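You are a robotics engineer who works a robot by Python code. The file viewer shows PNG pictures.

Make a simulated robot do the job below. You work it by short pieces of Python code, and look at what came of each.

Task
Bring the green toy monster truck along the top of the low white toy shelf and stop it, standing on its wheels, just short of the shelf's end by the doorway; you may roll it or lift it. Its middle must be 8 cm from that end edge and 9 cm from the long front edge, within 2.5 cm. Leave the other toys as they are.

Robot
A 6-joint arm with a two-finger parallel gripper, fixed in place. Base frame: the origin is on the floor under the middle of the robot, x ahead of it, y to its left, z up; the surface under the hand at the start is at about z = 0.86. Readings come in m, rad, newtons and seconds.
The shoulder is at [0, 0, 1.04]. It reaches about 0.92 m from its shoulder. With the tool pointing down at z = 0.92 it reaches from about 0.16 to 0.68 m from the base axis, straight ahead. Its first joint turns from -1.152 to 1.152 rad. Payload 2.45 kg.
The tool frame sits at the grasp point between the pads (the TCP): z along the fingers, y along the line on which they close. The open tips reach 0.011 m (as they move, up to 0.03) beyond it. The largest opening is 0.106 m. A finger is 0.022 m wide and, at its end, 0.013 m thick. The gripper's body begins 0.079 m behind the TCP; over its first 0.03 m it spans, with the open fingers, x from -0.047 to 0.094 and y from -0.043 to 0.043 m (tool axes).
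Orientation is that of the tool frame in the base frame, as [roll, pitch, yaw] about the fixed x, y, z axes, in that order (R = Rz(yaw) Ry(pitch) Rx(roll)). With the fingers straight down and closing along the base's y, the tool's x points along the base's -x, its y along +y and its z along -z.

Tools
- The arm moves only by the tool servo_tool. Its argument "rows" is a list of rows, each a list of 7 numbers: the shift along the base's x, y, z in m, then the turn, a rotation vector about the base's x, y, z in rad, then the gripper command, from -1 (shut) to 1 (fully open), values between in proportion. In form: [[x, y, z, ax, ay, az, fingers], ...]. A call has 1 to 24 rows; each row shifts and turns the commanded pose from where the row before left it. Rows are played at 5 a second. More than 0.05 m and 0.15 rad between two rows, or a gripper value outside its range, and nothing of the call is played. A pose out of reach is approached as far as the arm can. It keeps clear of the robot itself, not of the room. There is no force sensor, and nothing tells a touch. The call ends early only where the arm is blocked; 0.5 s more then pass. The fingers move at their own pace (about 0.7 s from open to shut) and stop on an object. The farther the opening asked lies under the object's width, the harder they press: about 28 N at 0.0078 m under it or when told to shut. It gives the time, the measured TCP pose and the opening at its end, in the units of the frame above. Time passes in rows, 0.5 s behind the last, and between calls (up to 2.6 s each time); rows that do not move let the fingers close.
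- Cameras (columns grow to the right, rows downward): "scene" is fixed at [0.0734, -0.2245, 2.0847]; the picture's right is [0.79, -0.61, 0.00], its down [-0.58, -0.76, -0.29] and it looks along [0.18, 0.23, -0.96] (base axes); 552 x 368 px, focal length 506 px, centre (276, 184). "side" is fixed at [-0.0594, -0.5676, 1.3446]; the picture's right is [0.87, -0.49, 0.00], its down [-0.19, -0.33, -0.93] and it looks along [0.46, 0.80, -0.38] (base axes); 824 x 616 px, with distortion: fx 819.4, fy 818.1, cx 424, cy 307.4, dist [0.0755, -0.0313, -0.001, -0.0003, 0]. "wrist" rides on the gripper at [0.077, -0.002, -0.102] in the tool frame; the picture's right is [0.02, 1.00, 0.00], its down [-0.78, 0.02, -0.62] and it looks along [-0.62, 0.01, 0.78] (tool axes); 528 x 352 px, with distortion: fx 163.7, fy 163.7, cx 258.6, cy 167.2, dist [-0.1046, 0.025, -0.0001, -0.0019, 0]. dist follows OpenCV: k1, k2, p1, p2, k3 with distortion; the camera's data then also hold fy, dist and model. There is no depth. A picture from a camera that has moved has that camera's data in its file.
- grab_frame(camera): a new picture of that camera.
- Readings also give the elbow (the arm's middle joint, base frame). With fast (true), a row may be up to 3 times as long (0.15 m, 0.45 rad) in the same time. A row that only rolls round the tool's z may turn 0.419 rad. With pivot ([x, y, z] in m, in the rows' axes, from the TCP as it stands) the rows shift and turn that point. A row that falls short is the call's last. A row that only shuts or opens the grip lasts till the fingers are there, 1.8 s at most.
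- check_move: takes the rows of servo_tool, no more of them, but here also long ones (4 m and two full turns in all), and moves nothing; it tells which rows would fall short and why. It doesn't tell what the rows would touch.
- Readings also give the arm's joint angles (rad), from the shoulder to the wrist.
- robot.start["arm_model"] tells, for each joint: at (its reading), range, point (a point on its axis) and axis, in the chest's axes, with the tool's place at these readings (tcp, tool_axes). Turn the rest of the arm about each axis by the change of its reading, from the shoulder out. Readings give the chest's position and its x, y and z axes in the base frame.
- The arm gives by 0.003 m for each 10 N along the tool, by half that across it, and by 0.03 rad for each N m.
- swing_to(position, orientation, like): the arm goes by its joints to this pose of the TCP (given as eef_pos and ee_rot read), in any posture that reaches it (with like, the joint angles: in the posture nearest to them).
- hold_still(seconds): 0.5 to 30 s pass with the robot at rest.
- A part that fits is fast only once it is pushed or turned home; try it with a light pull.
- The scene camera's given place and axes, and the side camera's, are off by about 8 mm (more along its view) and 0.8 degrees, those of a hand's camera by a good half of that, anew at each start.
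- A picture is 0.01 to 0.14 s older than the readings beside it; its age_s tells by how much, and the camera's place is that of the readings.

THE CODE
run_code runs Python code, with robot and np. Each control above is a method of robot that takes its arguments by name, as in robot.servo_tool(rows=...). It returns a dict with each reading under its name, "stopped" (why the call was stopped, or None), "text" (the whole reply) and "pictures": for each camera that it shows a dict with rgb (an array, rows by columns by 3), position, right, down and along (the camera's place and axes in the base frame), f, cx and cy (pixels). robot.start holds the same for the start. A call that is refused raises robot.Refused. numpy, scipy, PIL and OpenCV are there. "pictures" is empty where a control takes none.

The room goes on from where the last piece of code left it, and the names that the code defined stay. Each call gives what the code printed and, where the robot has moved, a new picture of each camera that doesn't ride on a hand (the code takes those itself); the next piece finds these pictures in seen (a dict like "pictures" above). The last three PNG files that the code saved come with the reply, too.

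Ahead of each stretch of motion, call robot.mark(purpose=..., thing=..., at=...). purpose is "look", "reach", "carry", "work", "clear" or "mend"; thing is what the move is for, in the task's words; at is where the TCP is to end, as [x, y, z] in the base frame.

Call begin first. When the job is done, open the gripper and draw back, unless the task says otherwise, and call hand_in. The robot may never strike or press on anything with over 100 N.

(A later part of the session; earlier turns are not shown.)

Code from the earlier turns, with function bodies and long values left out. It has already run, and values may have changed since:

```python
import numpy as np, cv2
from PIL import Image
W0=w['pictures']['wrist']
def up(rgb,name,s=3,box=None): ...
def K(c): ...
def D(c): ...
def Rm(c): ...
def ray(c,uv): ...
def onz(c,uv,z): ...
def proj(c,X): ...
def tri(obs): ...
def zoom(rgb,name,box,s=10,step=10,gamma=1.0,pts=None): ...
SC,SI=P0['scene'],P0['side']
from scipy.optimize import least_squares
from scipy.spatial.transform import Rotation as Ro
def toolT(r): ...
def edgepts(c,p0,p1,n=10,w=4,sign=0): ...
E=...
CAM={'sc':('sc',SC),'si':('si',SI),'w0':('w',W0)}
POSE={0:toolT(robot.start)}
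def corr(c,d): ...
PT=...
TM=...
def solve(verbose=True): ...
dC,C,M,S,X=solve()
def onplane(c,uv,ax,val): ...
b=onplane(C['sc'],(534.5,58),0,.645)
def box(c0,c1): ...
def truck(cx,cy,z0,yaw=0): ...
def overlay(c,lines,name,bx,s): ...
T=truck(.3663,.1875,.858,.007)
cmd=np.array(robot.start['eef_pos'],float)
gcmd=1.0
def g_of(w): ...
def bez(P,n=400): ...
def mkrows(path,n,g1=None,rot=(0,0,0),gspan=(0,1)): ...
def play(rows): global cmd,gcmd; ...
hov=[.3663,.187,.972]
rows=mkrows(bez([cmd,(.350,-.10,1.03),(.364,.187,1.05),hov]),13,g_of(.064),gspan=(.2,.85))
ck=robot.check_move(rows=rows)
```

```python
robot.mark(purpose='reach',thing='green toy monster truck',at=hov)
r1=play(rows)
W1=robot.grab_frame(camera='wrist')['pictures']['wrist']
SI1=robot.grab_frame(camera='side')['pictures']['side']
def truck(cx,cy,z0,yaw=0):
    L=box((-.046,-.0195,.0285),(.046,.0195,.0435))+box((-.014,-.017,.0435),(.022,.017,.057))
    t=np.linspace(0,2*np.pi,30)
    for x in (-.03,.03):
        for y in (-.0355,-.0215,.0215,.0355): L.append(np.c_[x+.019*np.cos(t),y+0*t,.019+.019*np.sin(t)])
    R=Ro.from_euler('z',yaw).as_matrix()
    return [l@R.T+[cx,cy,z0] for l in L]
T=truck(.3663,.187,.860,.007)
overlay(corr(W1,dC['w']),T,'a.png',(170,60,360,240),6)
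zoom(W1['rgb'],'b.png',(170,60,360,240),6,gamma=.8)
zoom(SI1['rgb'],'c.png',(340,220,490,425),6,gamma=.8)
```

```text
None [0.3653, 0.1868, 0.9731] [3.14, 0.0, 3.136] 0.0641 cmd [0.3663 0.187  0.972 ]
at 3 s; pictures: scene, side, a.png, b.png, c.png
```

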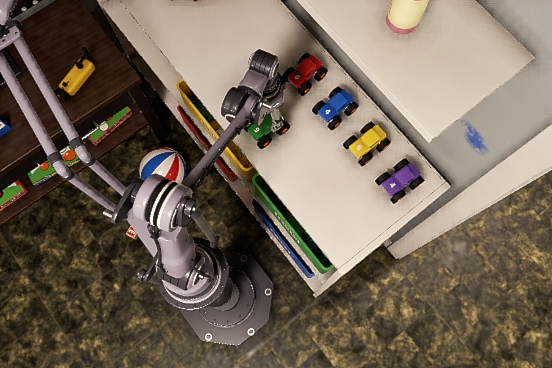

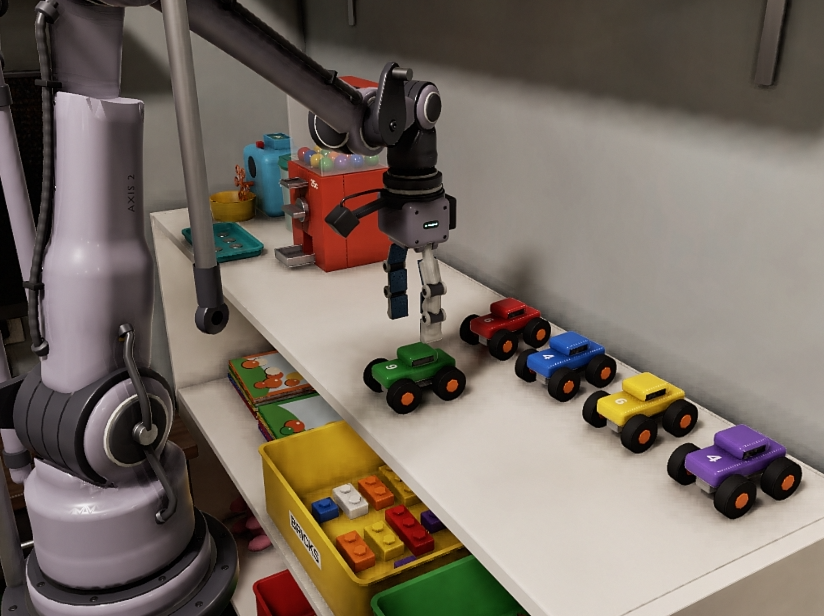

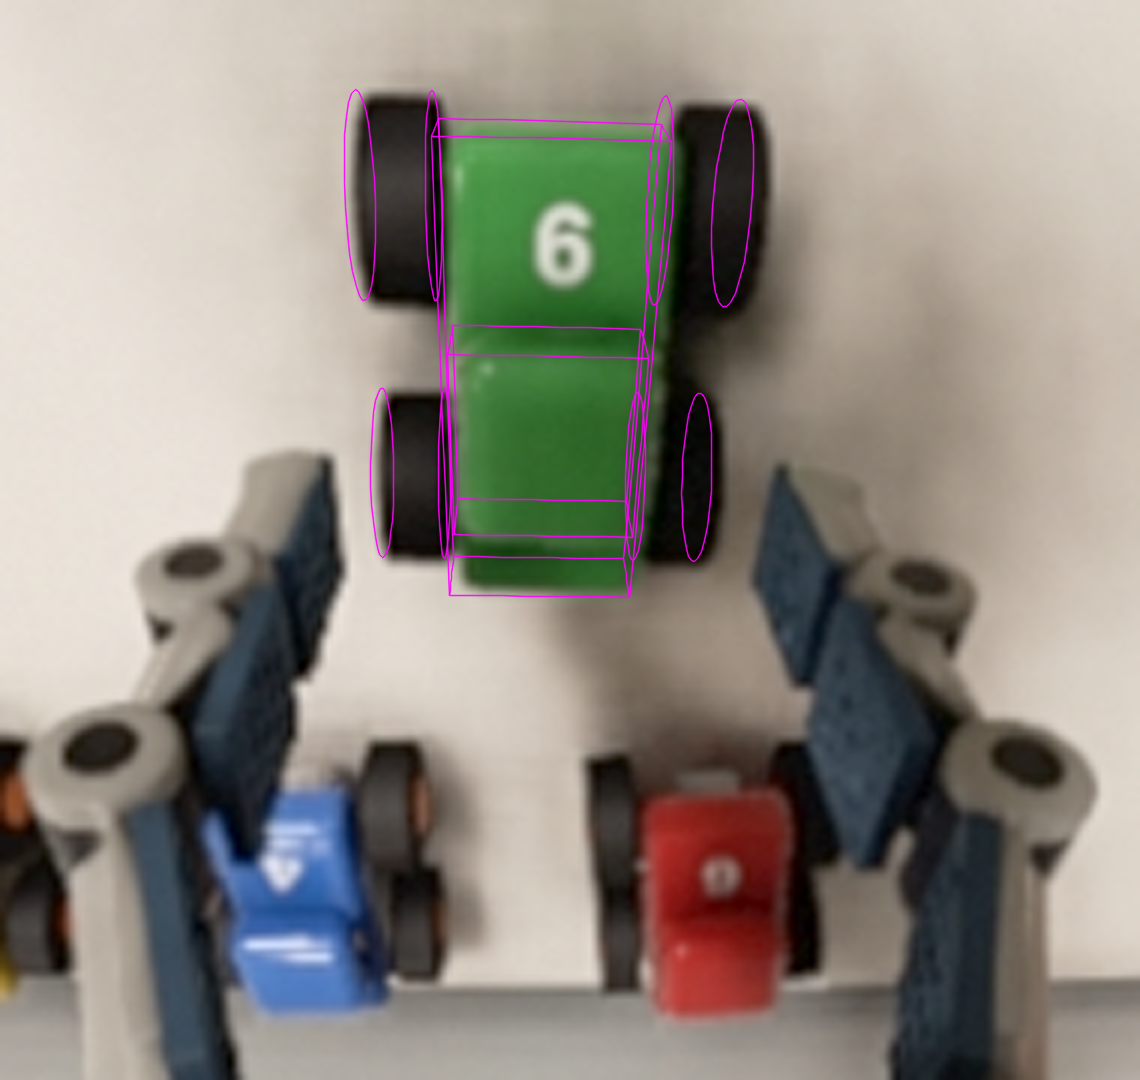

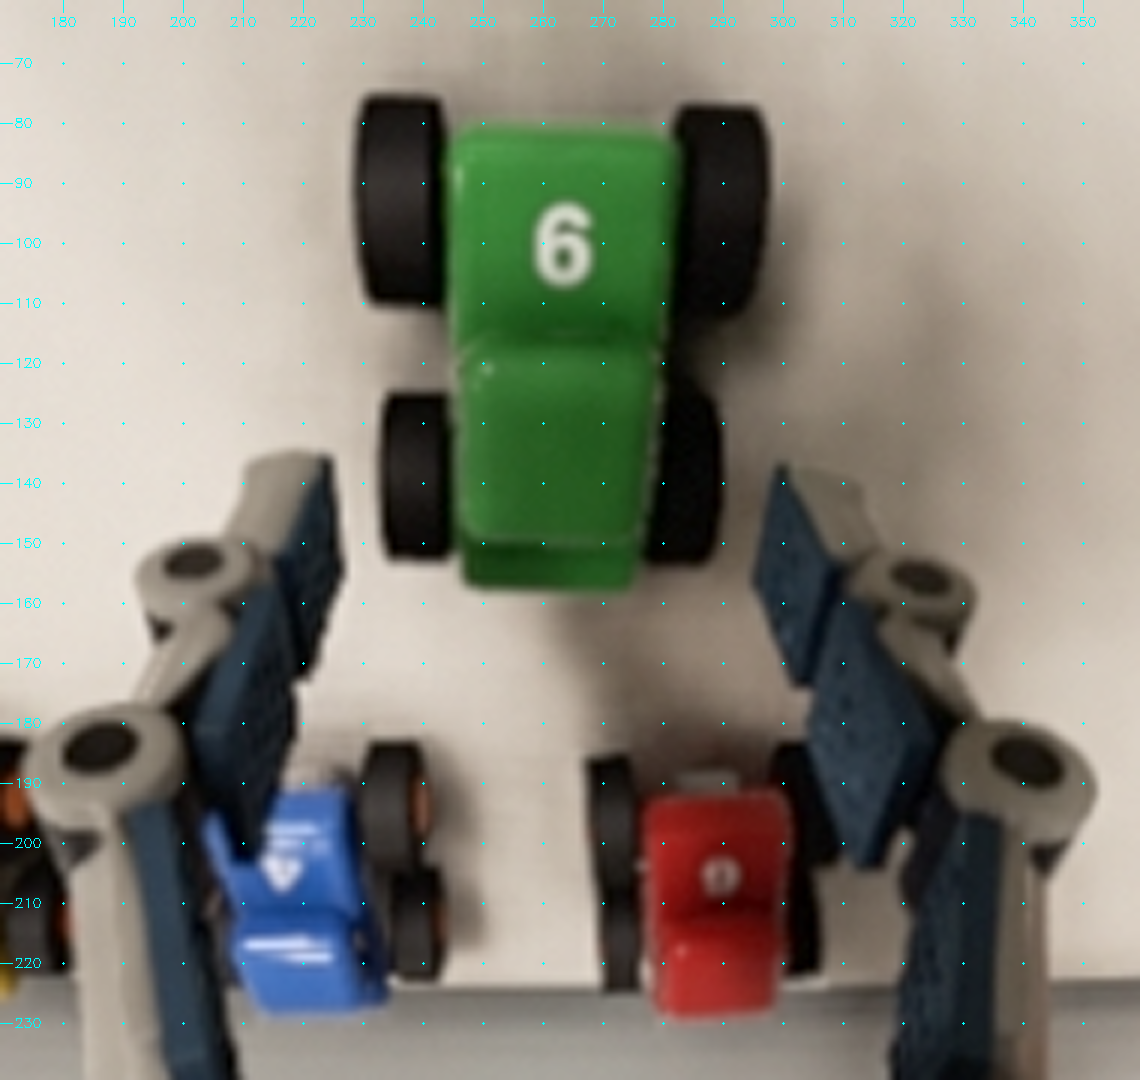

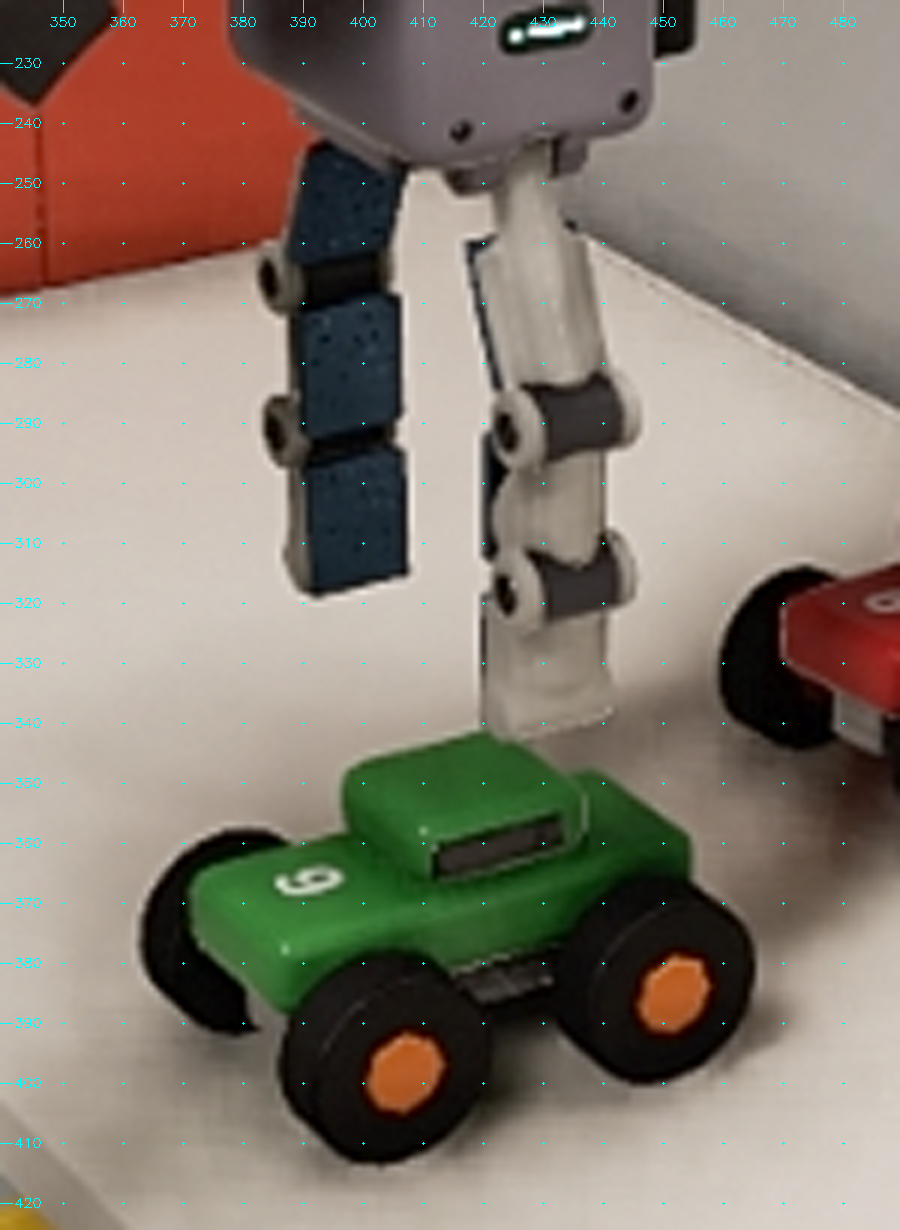

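```python
CAM['w1']=('w',W1)
PT['g6']['w1']=(263.4,100.3);PT['r6']['w1']=(289.6,205.6)
PT['loM']={'w1':(201.6,153.2),'si':(423.8,318.8)}
PT['loP']={'w1':(322.9,155.8),'si':(385.6,291.5)}
PT['upM']={'w1':(186.2,184),'si':(423.8,291.7)}
PT['upP']={'w1':(340.8,186.5),'si':(384.8,266)}
dC,C,M,S,X=solve()
o,R=toolT(r1)
for k in ('loM','loP','upM','upP'): print(k,(R.T@(X[k]-o)).round(4))
for uv in [(392,319),(407.6,315.2)]:
    print(R.T@(onplane(C['si'],uv,1,o[1]+.032)-o))
```

```text
cornF sc [0.3 1. ]
cornF w0 [0.8 0. ]
front sc [-1.3 -1.4 -1.5 -1.4]
front sc [-0.9 -1.2 -1.2 -1.1]
front sc [-0.5 -0.6 -0.5]
front w0 [ 0.1 -0.   0.4  0.5  0.1  0.8  0.9  0.9]
front w0 [1.3 1.3 1.5 1.3]
front si [1.9 0.7]
end sc [-0.5 -0.3 -0.8 -0.4 -0.7]
end sc [0.6 0.4 0.5 0.5 0.4]
end w0 [ 0.6  0.3  0.2  0.   0.3 -0.8]
end si [ 0.1  0.1 -0.1 -0.2 -0.2 -0.2]
cost 17.14956734427483
sc [-0.6 -0.5  3.8] [ 0.53 -0.29 -0.19]
si [-1.   2.7  8.7] [ 0.93 -0.64 -0.41]
w [-4.3  0.6 -1.5] [ 0.44 -0.52  0.13]
{'lo': array([ 0.01232268,  0.06563108, -0.02032909]), 'up': array([ 0.01256078,  0.06635183, -0.05255529]), 'tn': array([0.01068552, 0.05381381, 0.01088437]), 'tf': array([-0.01068552,  0.05381381,  0.01088437])}
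shelf [ 0.2824746  -0.22119322  0.00405256  0.85748462]
gF [0.3372 0.1517 0.8787]
gR [0.3975 0.1522 0.8787]
g6 [0.3376 0.1893 0.9029]
rF [0.5145 0.2049 0.8789]
rR [0.5736 0.2117 0.8789]
r6 [0.5099 0.2415 0.9028]
bF [0.5133 0.082  0.8783]
bR [0.5731 0.0862 0.8783]
b4 [0.5099 0.1175 0.9027]
y6 [ 0.5104 -0.0051  0.9025]
yF [ 0.5099 -0.043   0.8794]
yR [ 0.5696 -0.042   0.8794]
p4 [ 0.5094 -0.1299  0.9029]
cornB [ 0.6412 -0.2195  0.8573]
cornF [ 0.2798 -0.2183  0.8583]
loM [0.3544 0.1426 0.9772]
loP [0.3545 0.2321 0.9779]
upM [0.3541 0.142  1.0093]
upP [0.355  0.2335 1.0092]
loM [ 0.0107 -0.0443 -0.0042]
loP [ 0.0111  0.0452 -0.0047]
upM [ 0.0109 -0.0448 -0.0363]
upP [ 0.0106  0.0467 -0.036 ]
[0.01005604 0.03190344 0.02565633]
[-0.01098748  0.03202142  0.02547586]
at 3 s; pictures: none, as the robot has not moved
```

```python
gp=[.368,.189,.9195]
robot.mark(purpose='reach',thing='green toy monster truck',at=gp)
r2=play(mkrows(bez([cmd,(.368,.189,.96),gp]),5,rot=(0,0,.008)))
W2=robot.grab_frame(camera='wrist')['pictures']['wrist']
SI2=robot.grab_frame(camera='side')['pictures']['side']
zoom(W2['rgb'],'b.png',(170,60,360,240),6,gamma=.8)
zoom(SI2['rgb'],'c.png',(340,270,490,425),7,gamma=.8)
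```

```text
None [0.367, 0.1883, 0.9185] [3.138, 0.003, -3.136] 0.0641 cmd [0.368  0.189  0.9195]
at 4 s; pictures: scene, side, b.png, c.png
```

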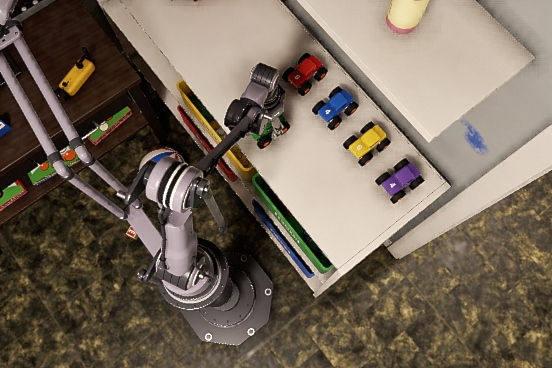

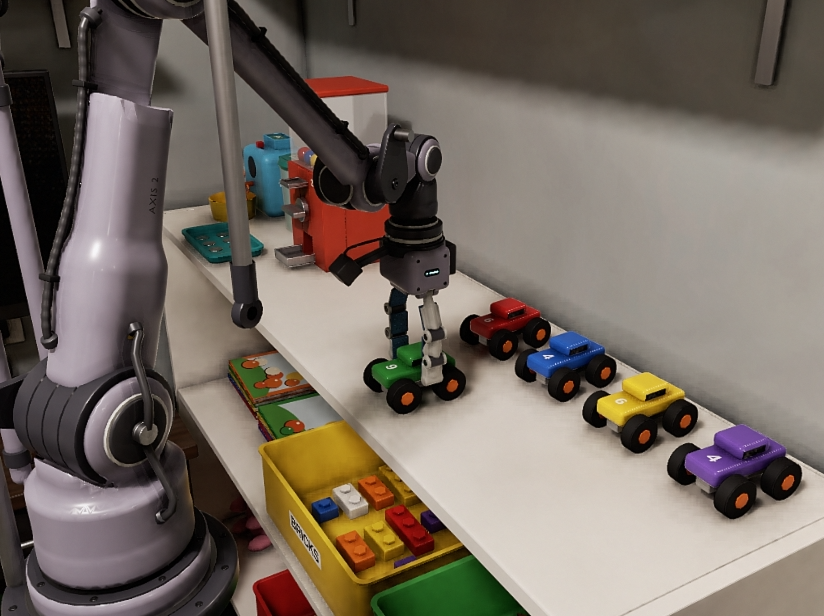

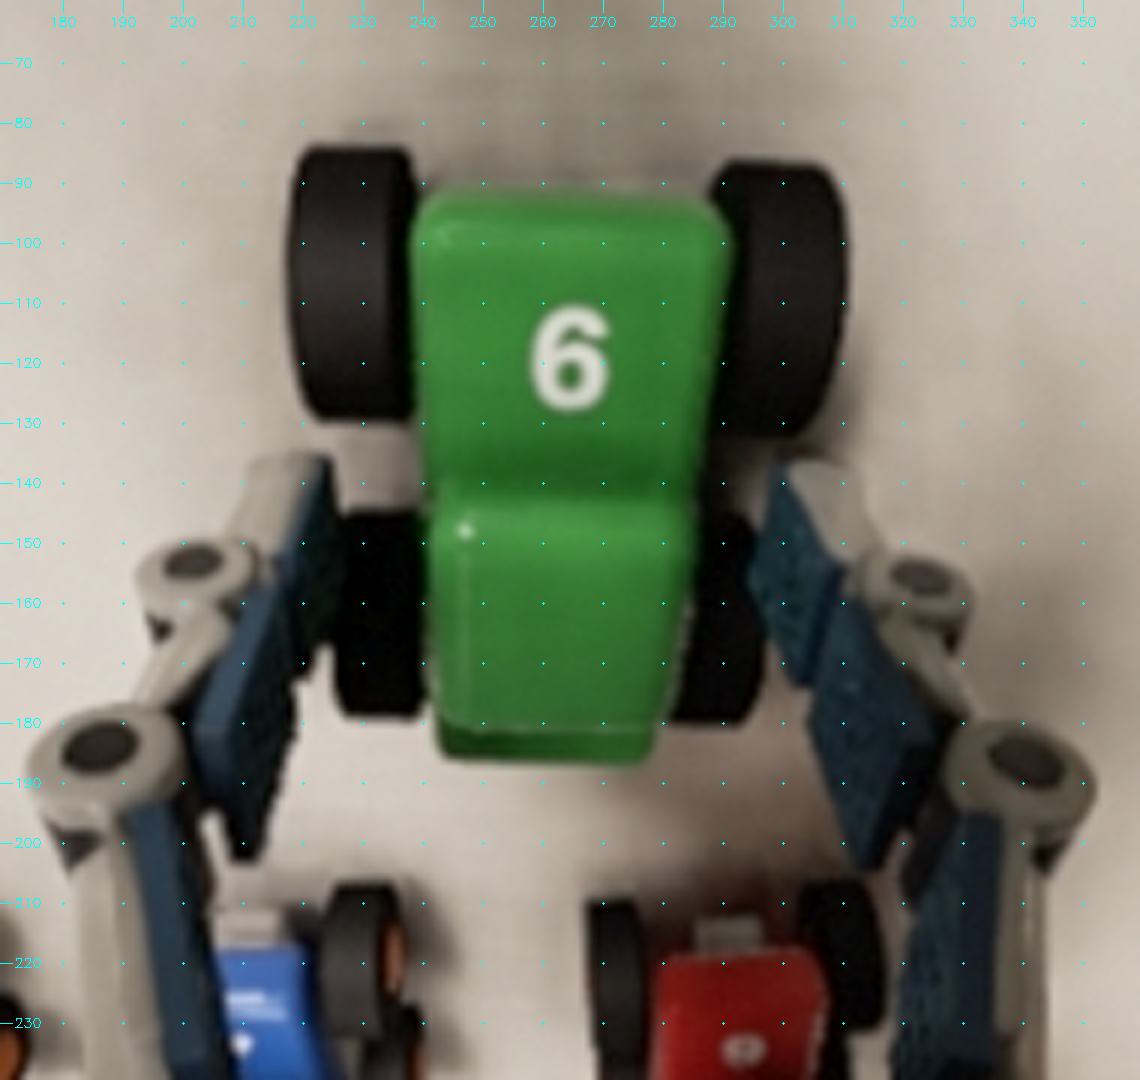

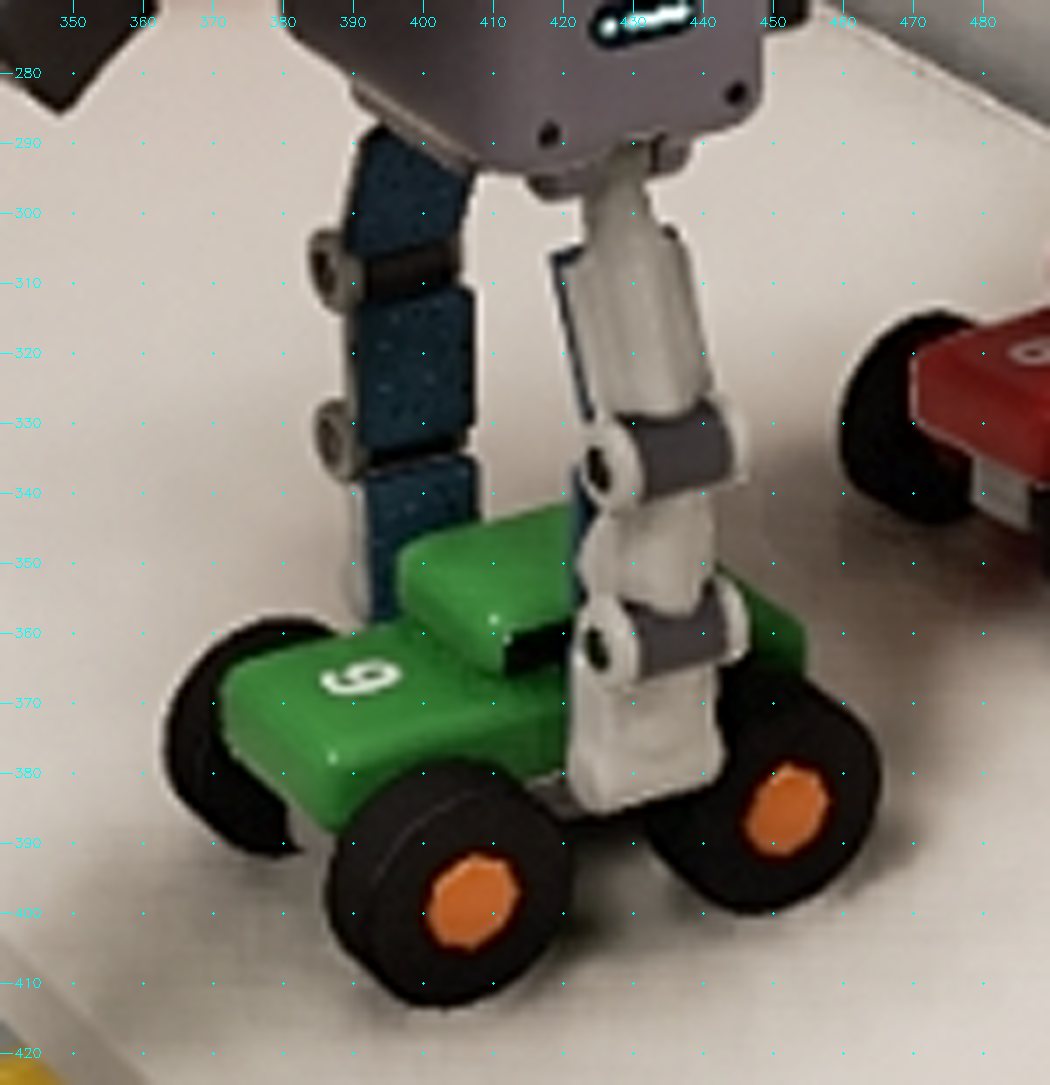

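```python
robot.mark(purpose='reach',thing='green toy monster truck',at=gp)
r3=play([[0,0,0,0,0,0,g_of(w)] for w in (.048,.037,.030)])
W3=robot.grab_frame(camera='wrist')['pictures']['wrist']
SI3=robot.grab_frame(camera='side')['pictures']['side']
zoom(W3['rgb'],'b.png',(170,60,360,240),6,gamma=.8)
zoom(SI3['rgb'],'c.png',(340,270,490,425),7,gamma=.8)
```

```text
None [0.3671, 0.1883, 0.9185] [3.138, 0.003, -3.136] 0.0401 cmd [0.368  0.189  0.9195]
at 6 s; pictures: scene, side, b.png, c.png
```

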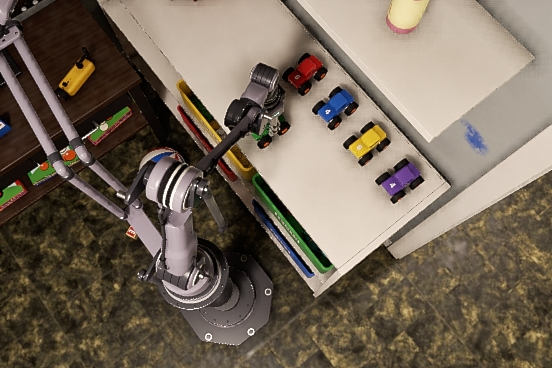

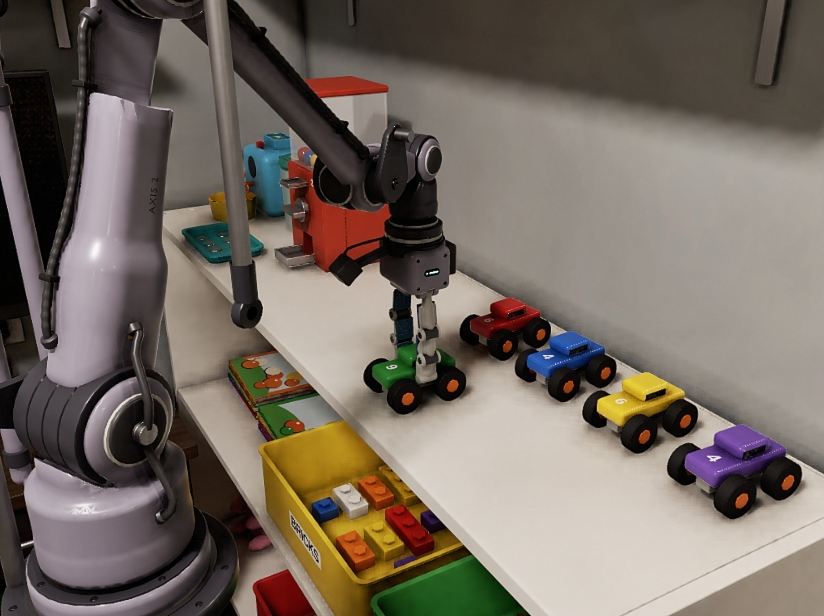

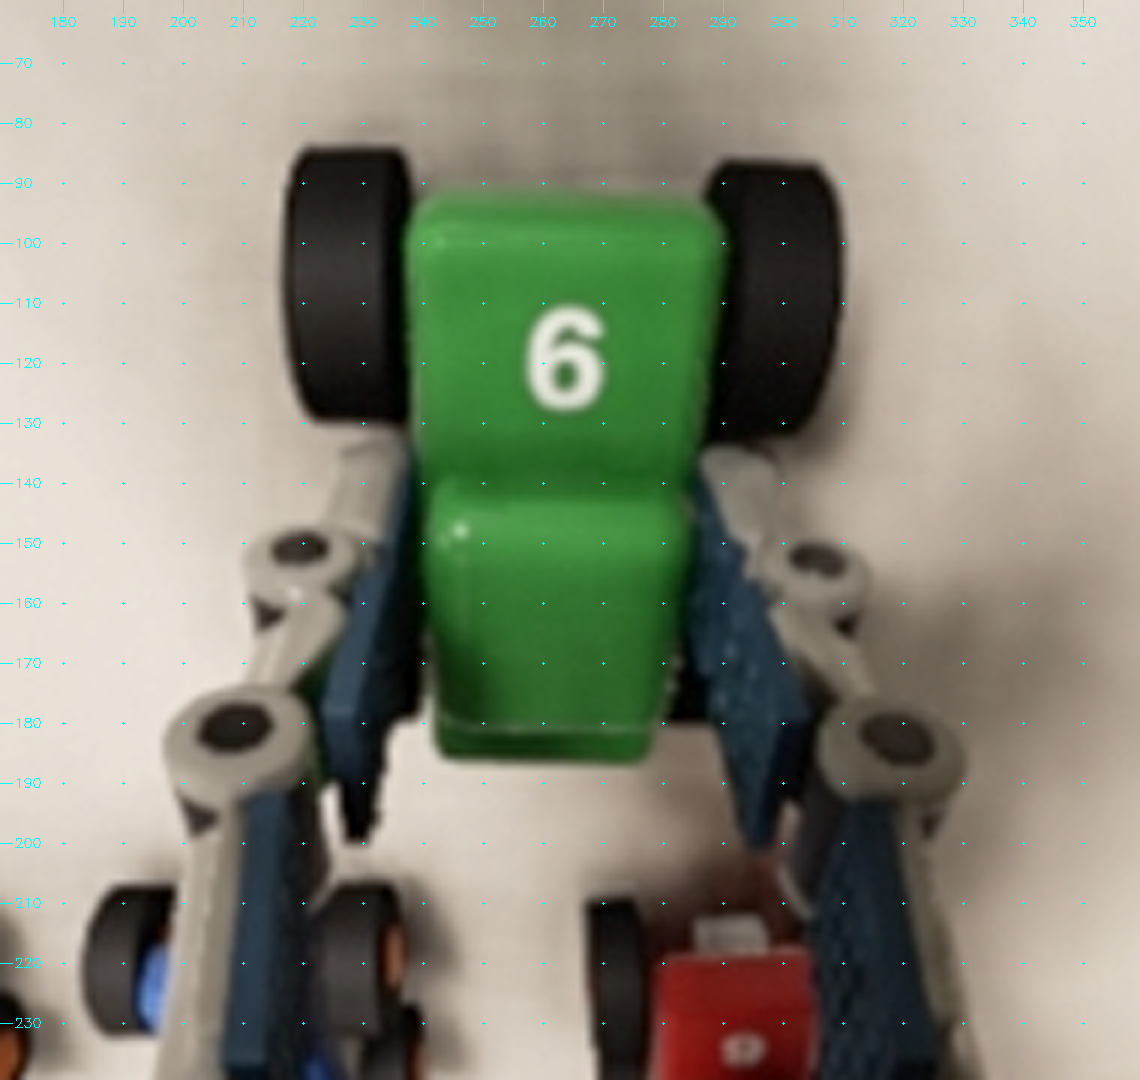

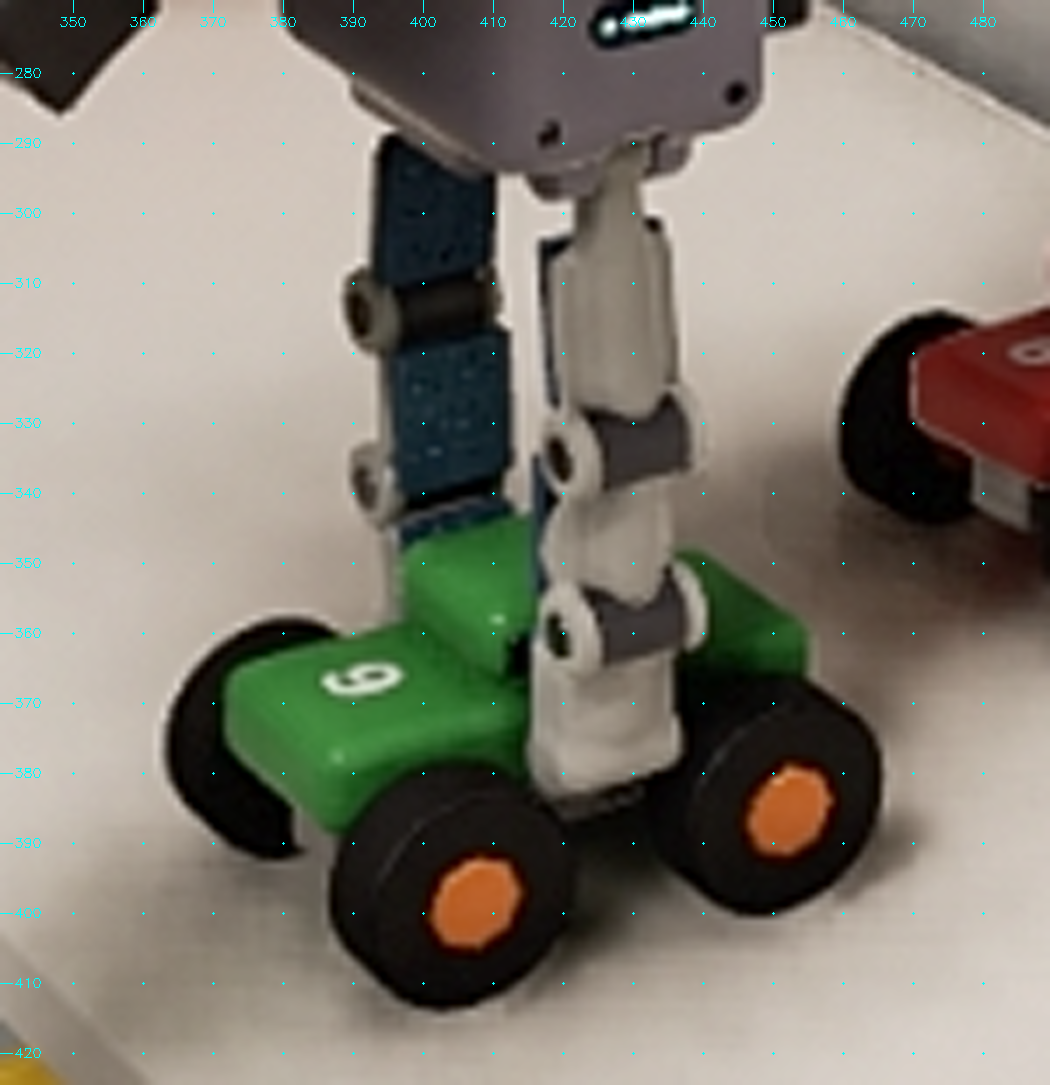

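```python
u=np.array([np.cos(S[2]),np.sin(S[2])]);v=np.array([-u[1],u[0]])
goal=S[:2]+.09*u+.08*v; print(goal)
pl=np.array([goal[0],goal[1],.9192])
robot.mark(purpose='carry',thing='green toy monster truck',at=pl.tolist())
a=cmd.copy(); h=.04
path=np.vstack([bez([a,a+[0,0,h],a+[0,-.01,h],a+[0,-.07,h]]),bez([a+[0,-.07,h],pl+[0,.07,h]]),bez([pl+[0,.07,h],pl+[0,.01,h],pl+[0,0,h],pl+[0,0,.005]])])
rows=mkrows(path,16)+[[0,0,-.003,0,0,0,gcmd],[0,0,-.002,0,0,0,gcmd]]
print(np.linalg.norm(np.array(rows)[:,:3],axis=1).round(3))
r4=play(rows)
W4=robot.grab_frame(camera='wrist')['pictures']['wrist']
SI4=robot.grab_frame(camera='side')['pictures']['side']
zoom(W4['rgb'],'a.png',(170,60,360,240),6,gamma=.8)
up(W4['rgb'],'b.png',3)
overlay(corr(SI4,dC['si']),truck(goal[0],goal[1],.8595,.005),'c.png',(500,420,720,616),5)
```

```text
[ 0.37214966 -0.14082915]
[0.009 0.014 0.018 0.024 0.028 0.031 0.033 0.034 0.034 0.033 0.031 0.028
 0.024 0.018 0.014 0.009 0.003 0.002]
None [0.3716, -0.1414, 0.9181] [3.138, 0.003, -3.136] 0.0298 cmd [ 0.3721 -0.1408  0.9192]
at 10 s; pictures: scene, side, a.png, b.png, c.png
```

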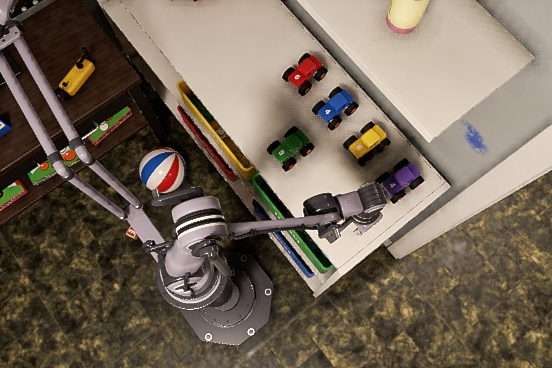

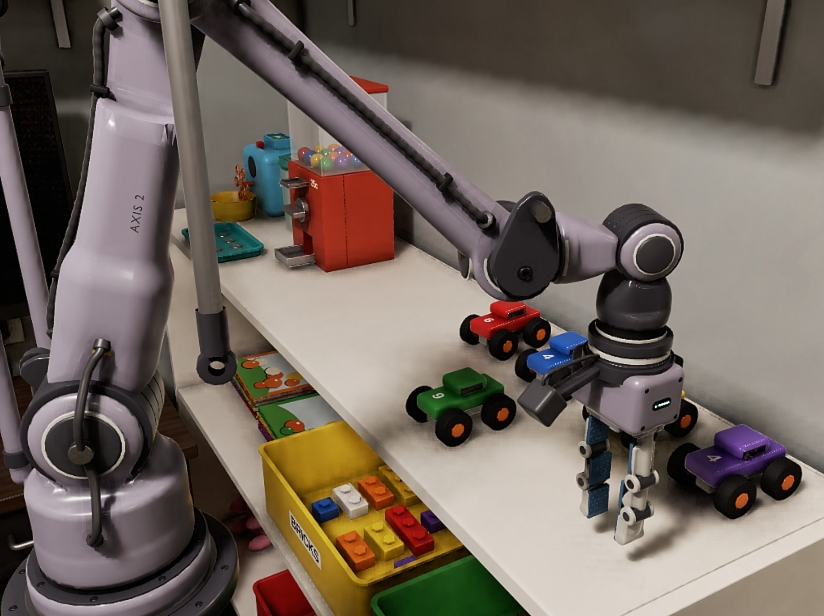

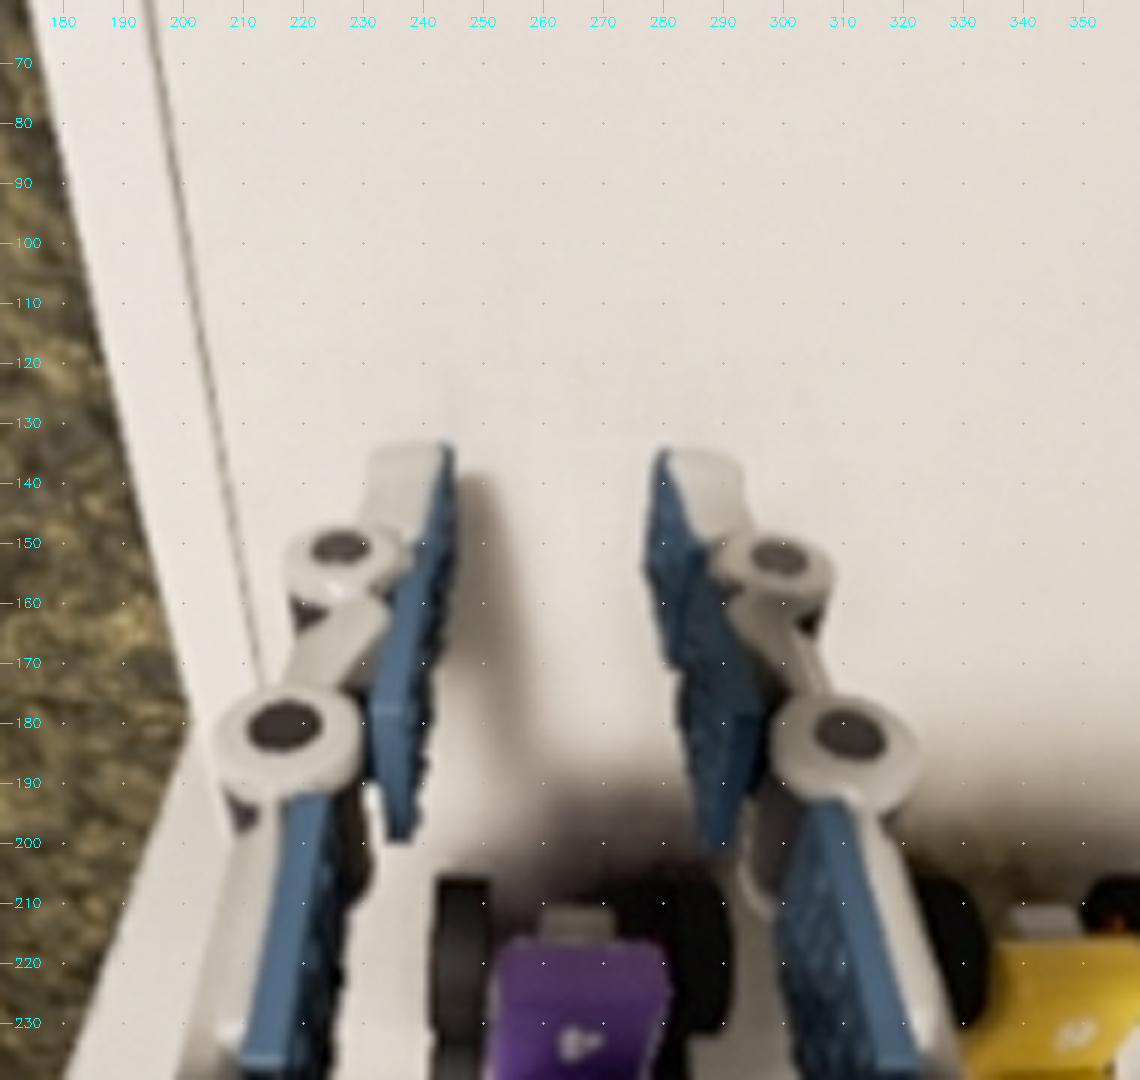

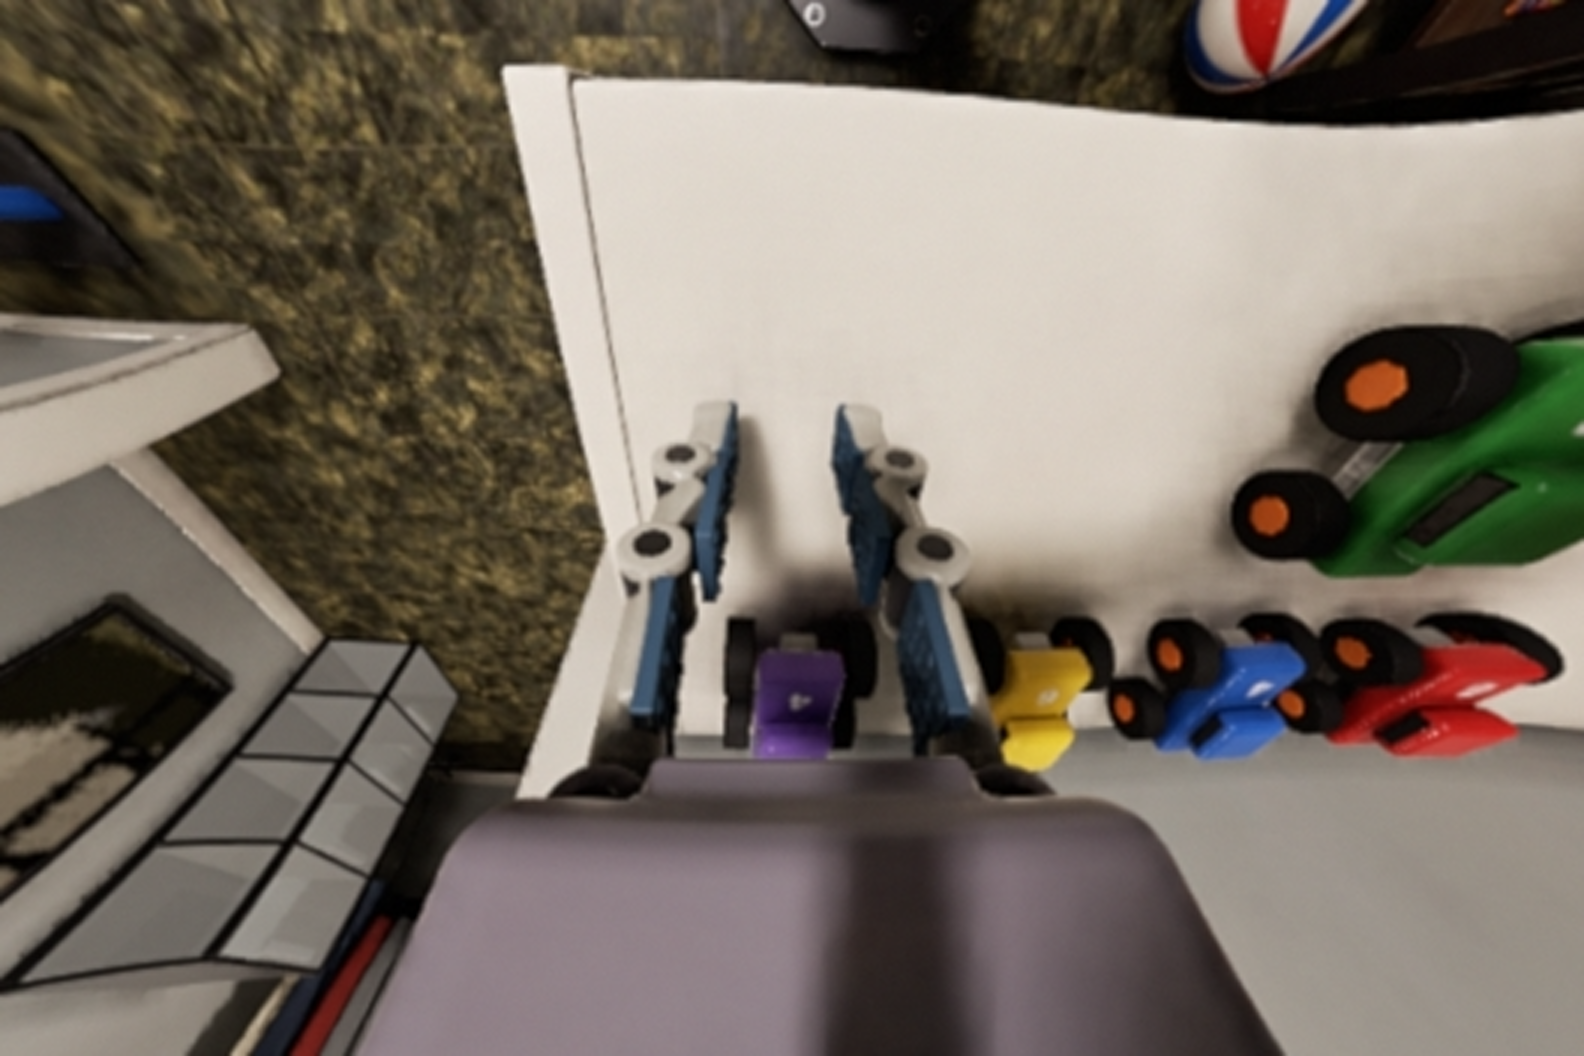

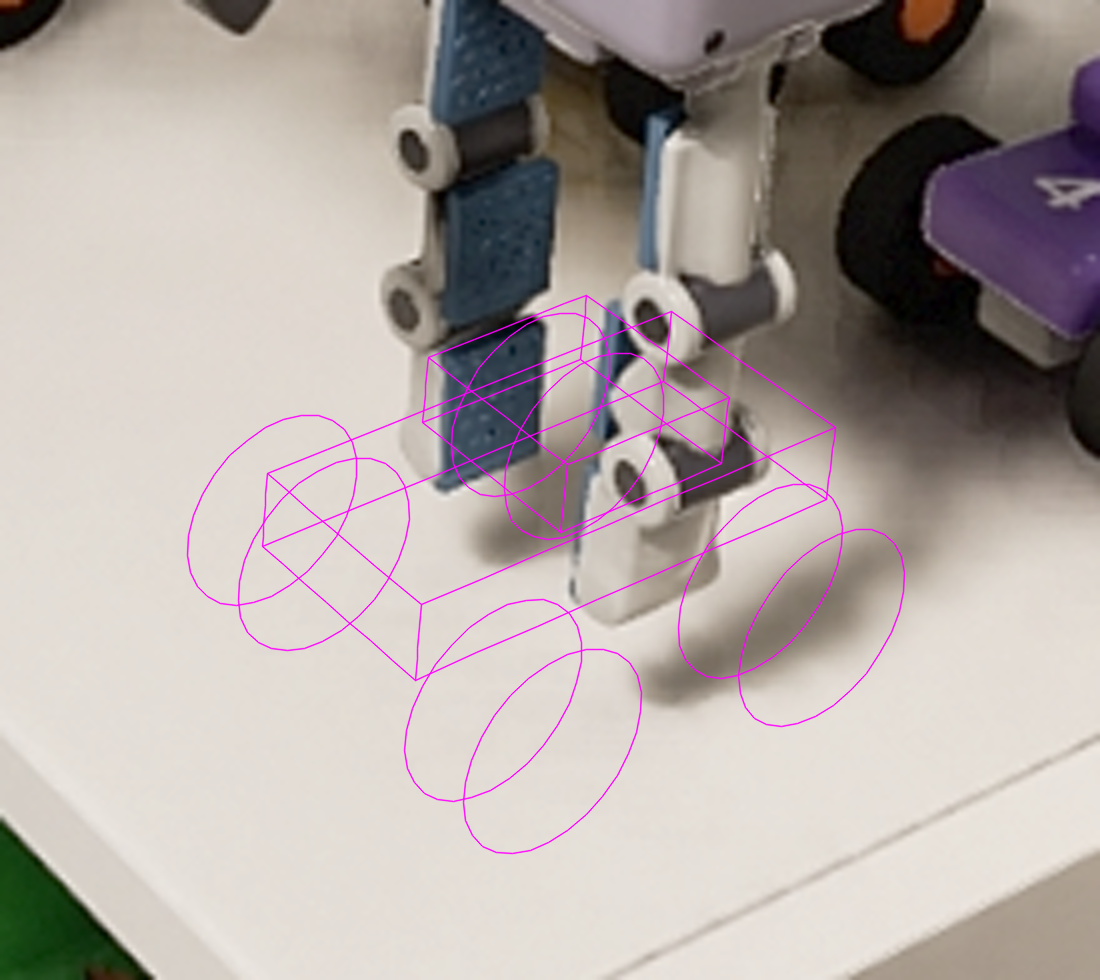

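```python
SC4=robot.grab_frame(camera='scene')['pictures']['scene']
def blobs(c):
    hsv=cv2.cvtColor(c['rgb'],cv2.COLOR_RGB2HSV)
    m=((hsv[...,0]>=4)&(hsv[...,0]<=14)&(hsv[...,1]>140)&(hsv[...,2]>90)).astype(np.uint8)
    nn,l,st,ce=cv2.connectedComponentsWithStats(m)
    return [(tuple(np.round(ce[i],1).tolist()),int(st[i,4])) for i in range(1,nn) if 4<st[i,4]<400]
print(blobs(SC4));print([b for b in blobs(SI4) if b[0][0]>400]);print(blobs(W4))
zoom(SC4['rgb'],'a.png',(255,110,330,180),14,gamma=.7)
zoom(SI4['rgb'],'b.png',(395,355,525,455),10,gamma=.7)
zoom(W4['rgb'],'c.png',(400,95,528,205),9,gamma=.7)
```

```text
[((322.5, 75.7), 11), ((306.8, 89.8), 5), ((353.1, 110.4), 8), ((336.2, 124.2), 5), ((108.4, 129.0), 13), ((68.9, 155.0), 103), ((308.2, 151.8), 8), ((43.8, 165.7), 44), ((290.8, 166.0), 6), ((18.9, 184.0), 7), ((23.6, 189.0), 5), ((130.4, 233.7), 16)]
[((540.5, 334.1), 73), ((507.2, 345.9), 68), ((502.4, 414.0), 107), ((685.4, 420.3), 77), ((457.5, 429.9), 120), ((787.6, 482.0), 127), ((741.3, 500.3), 140), ((431.1, 537.6), 29)]
[((503.7, 2.1), 10), ((458.5, 128.1), 249), ((422.7, 171.3), 119), ((450.4, 217.0), 70), ((389.6, 218.0), 52), ((430.3, 234.4), 47), ((374.2, 235.8), 36)]
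at 10 s; pictures: a.png, b.png, c.png
```

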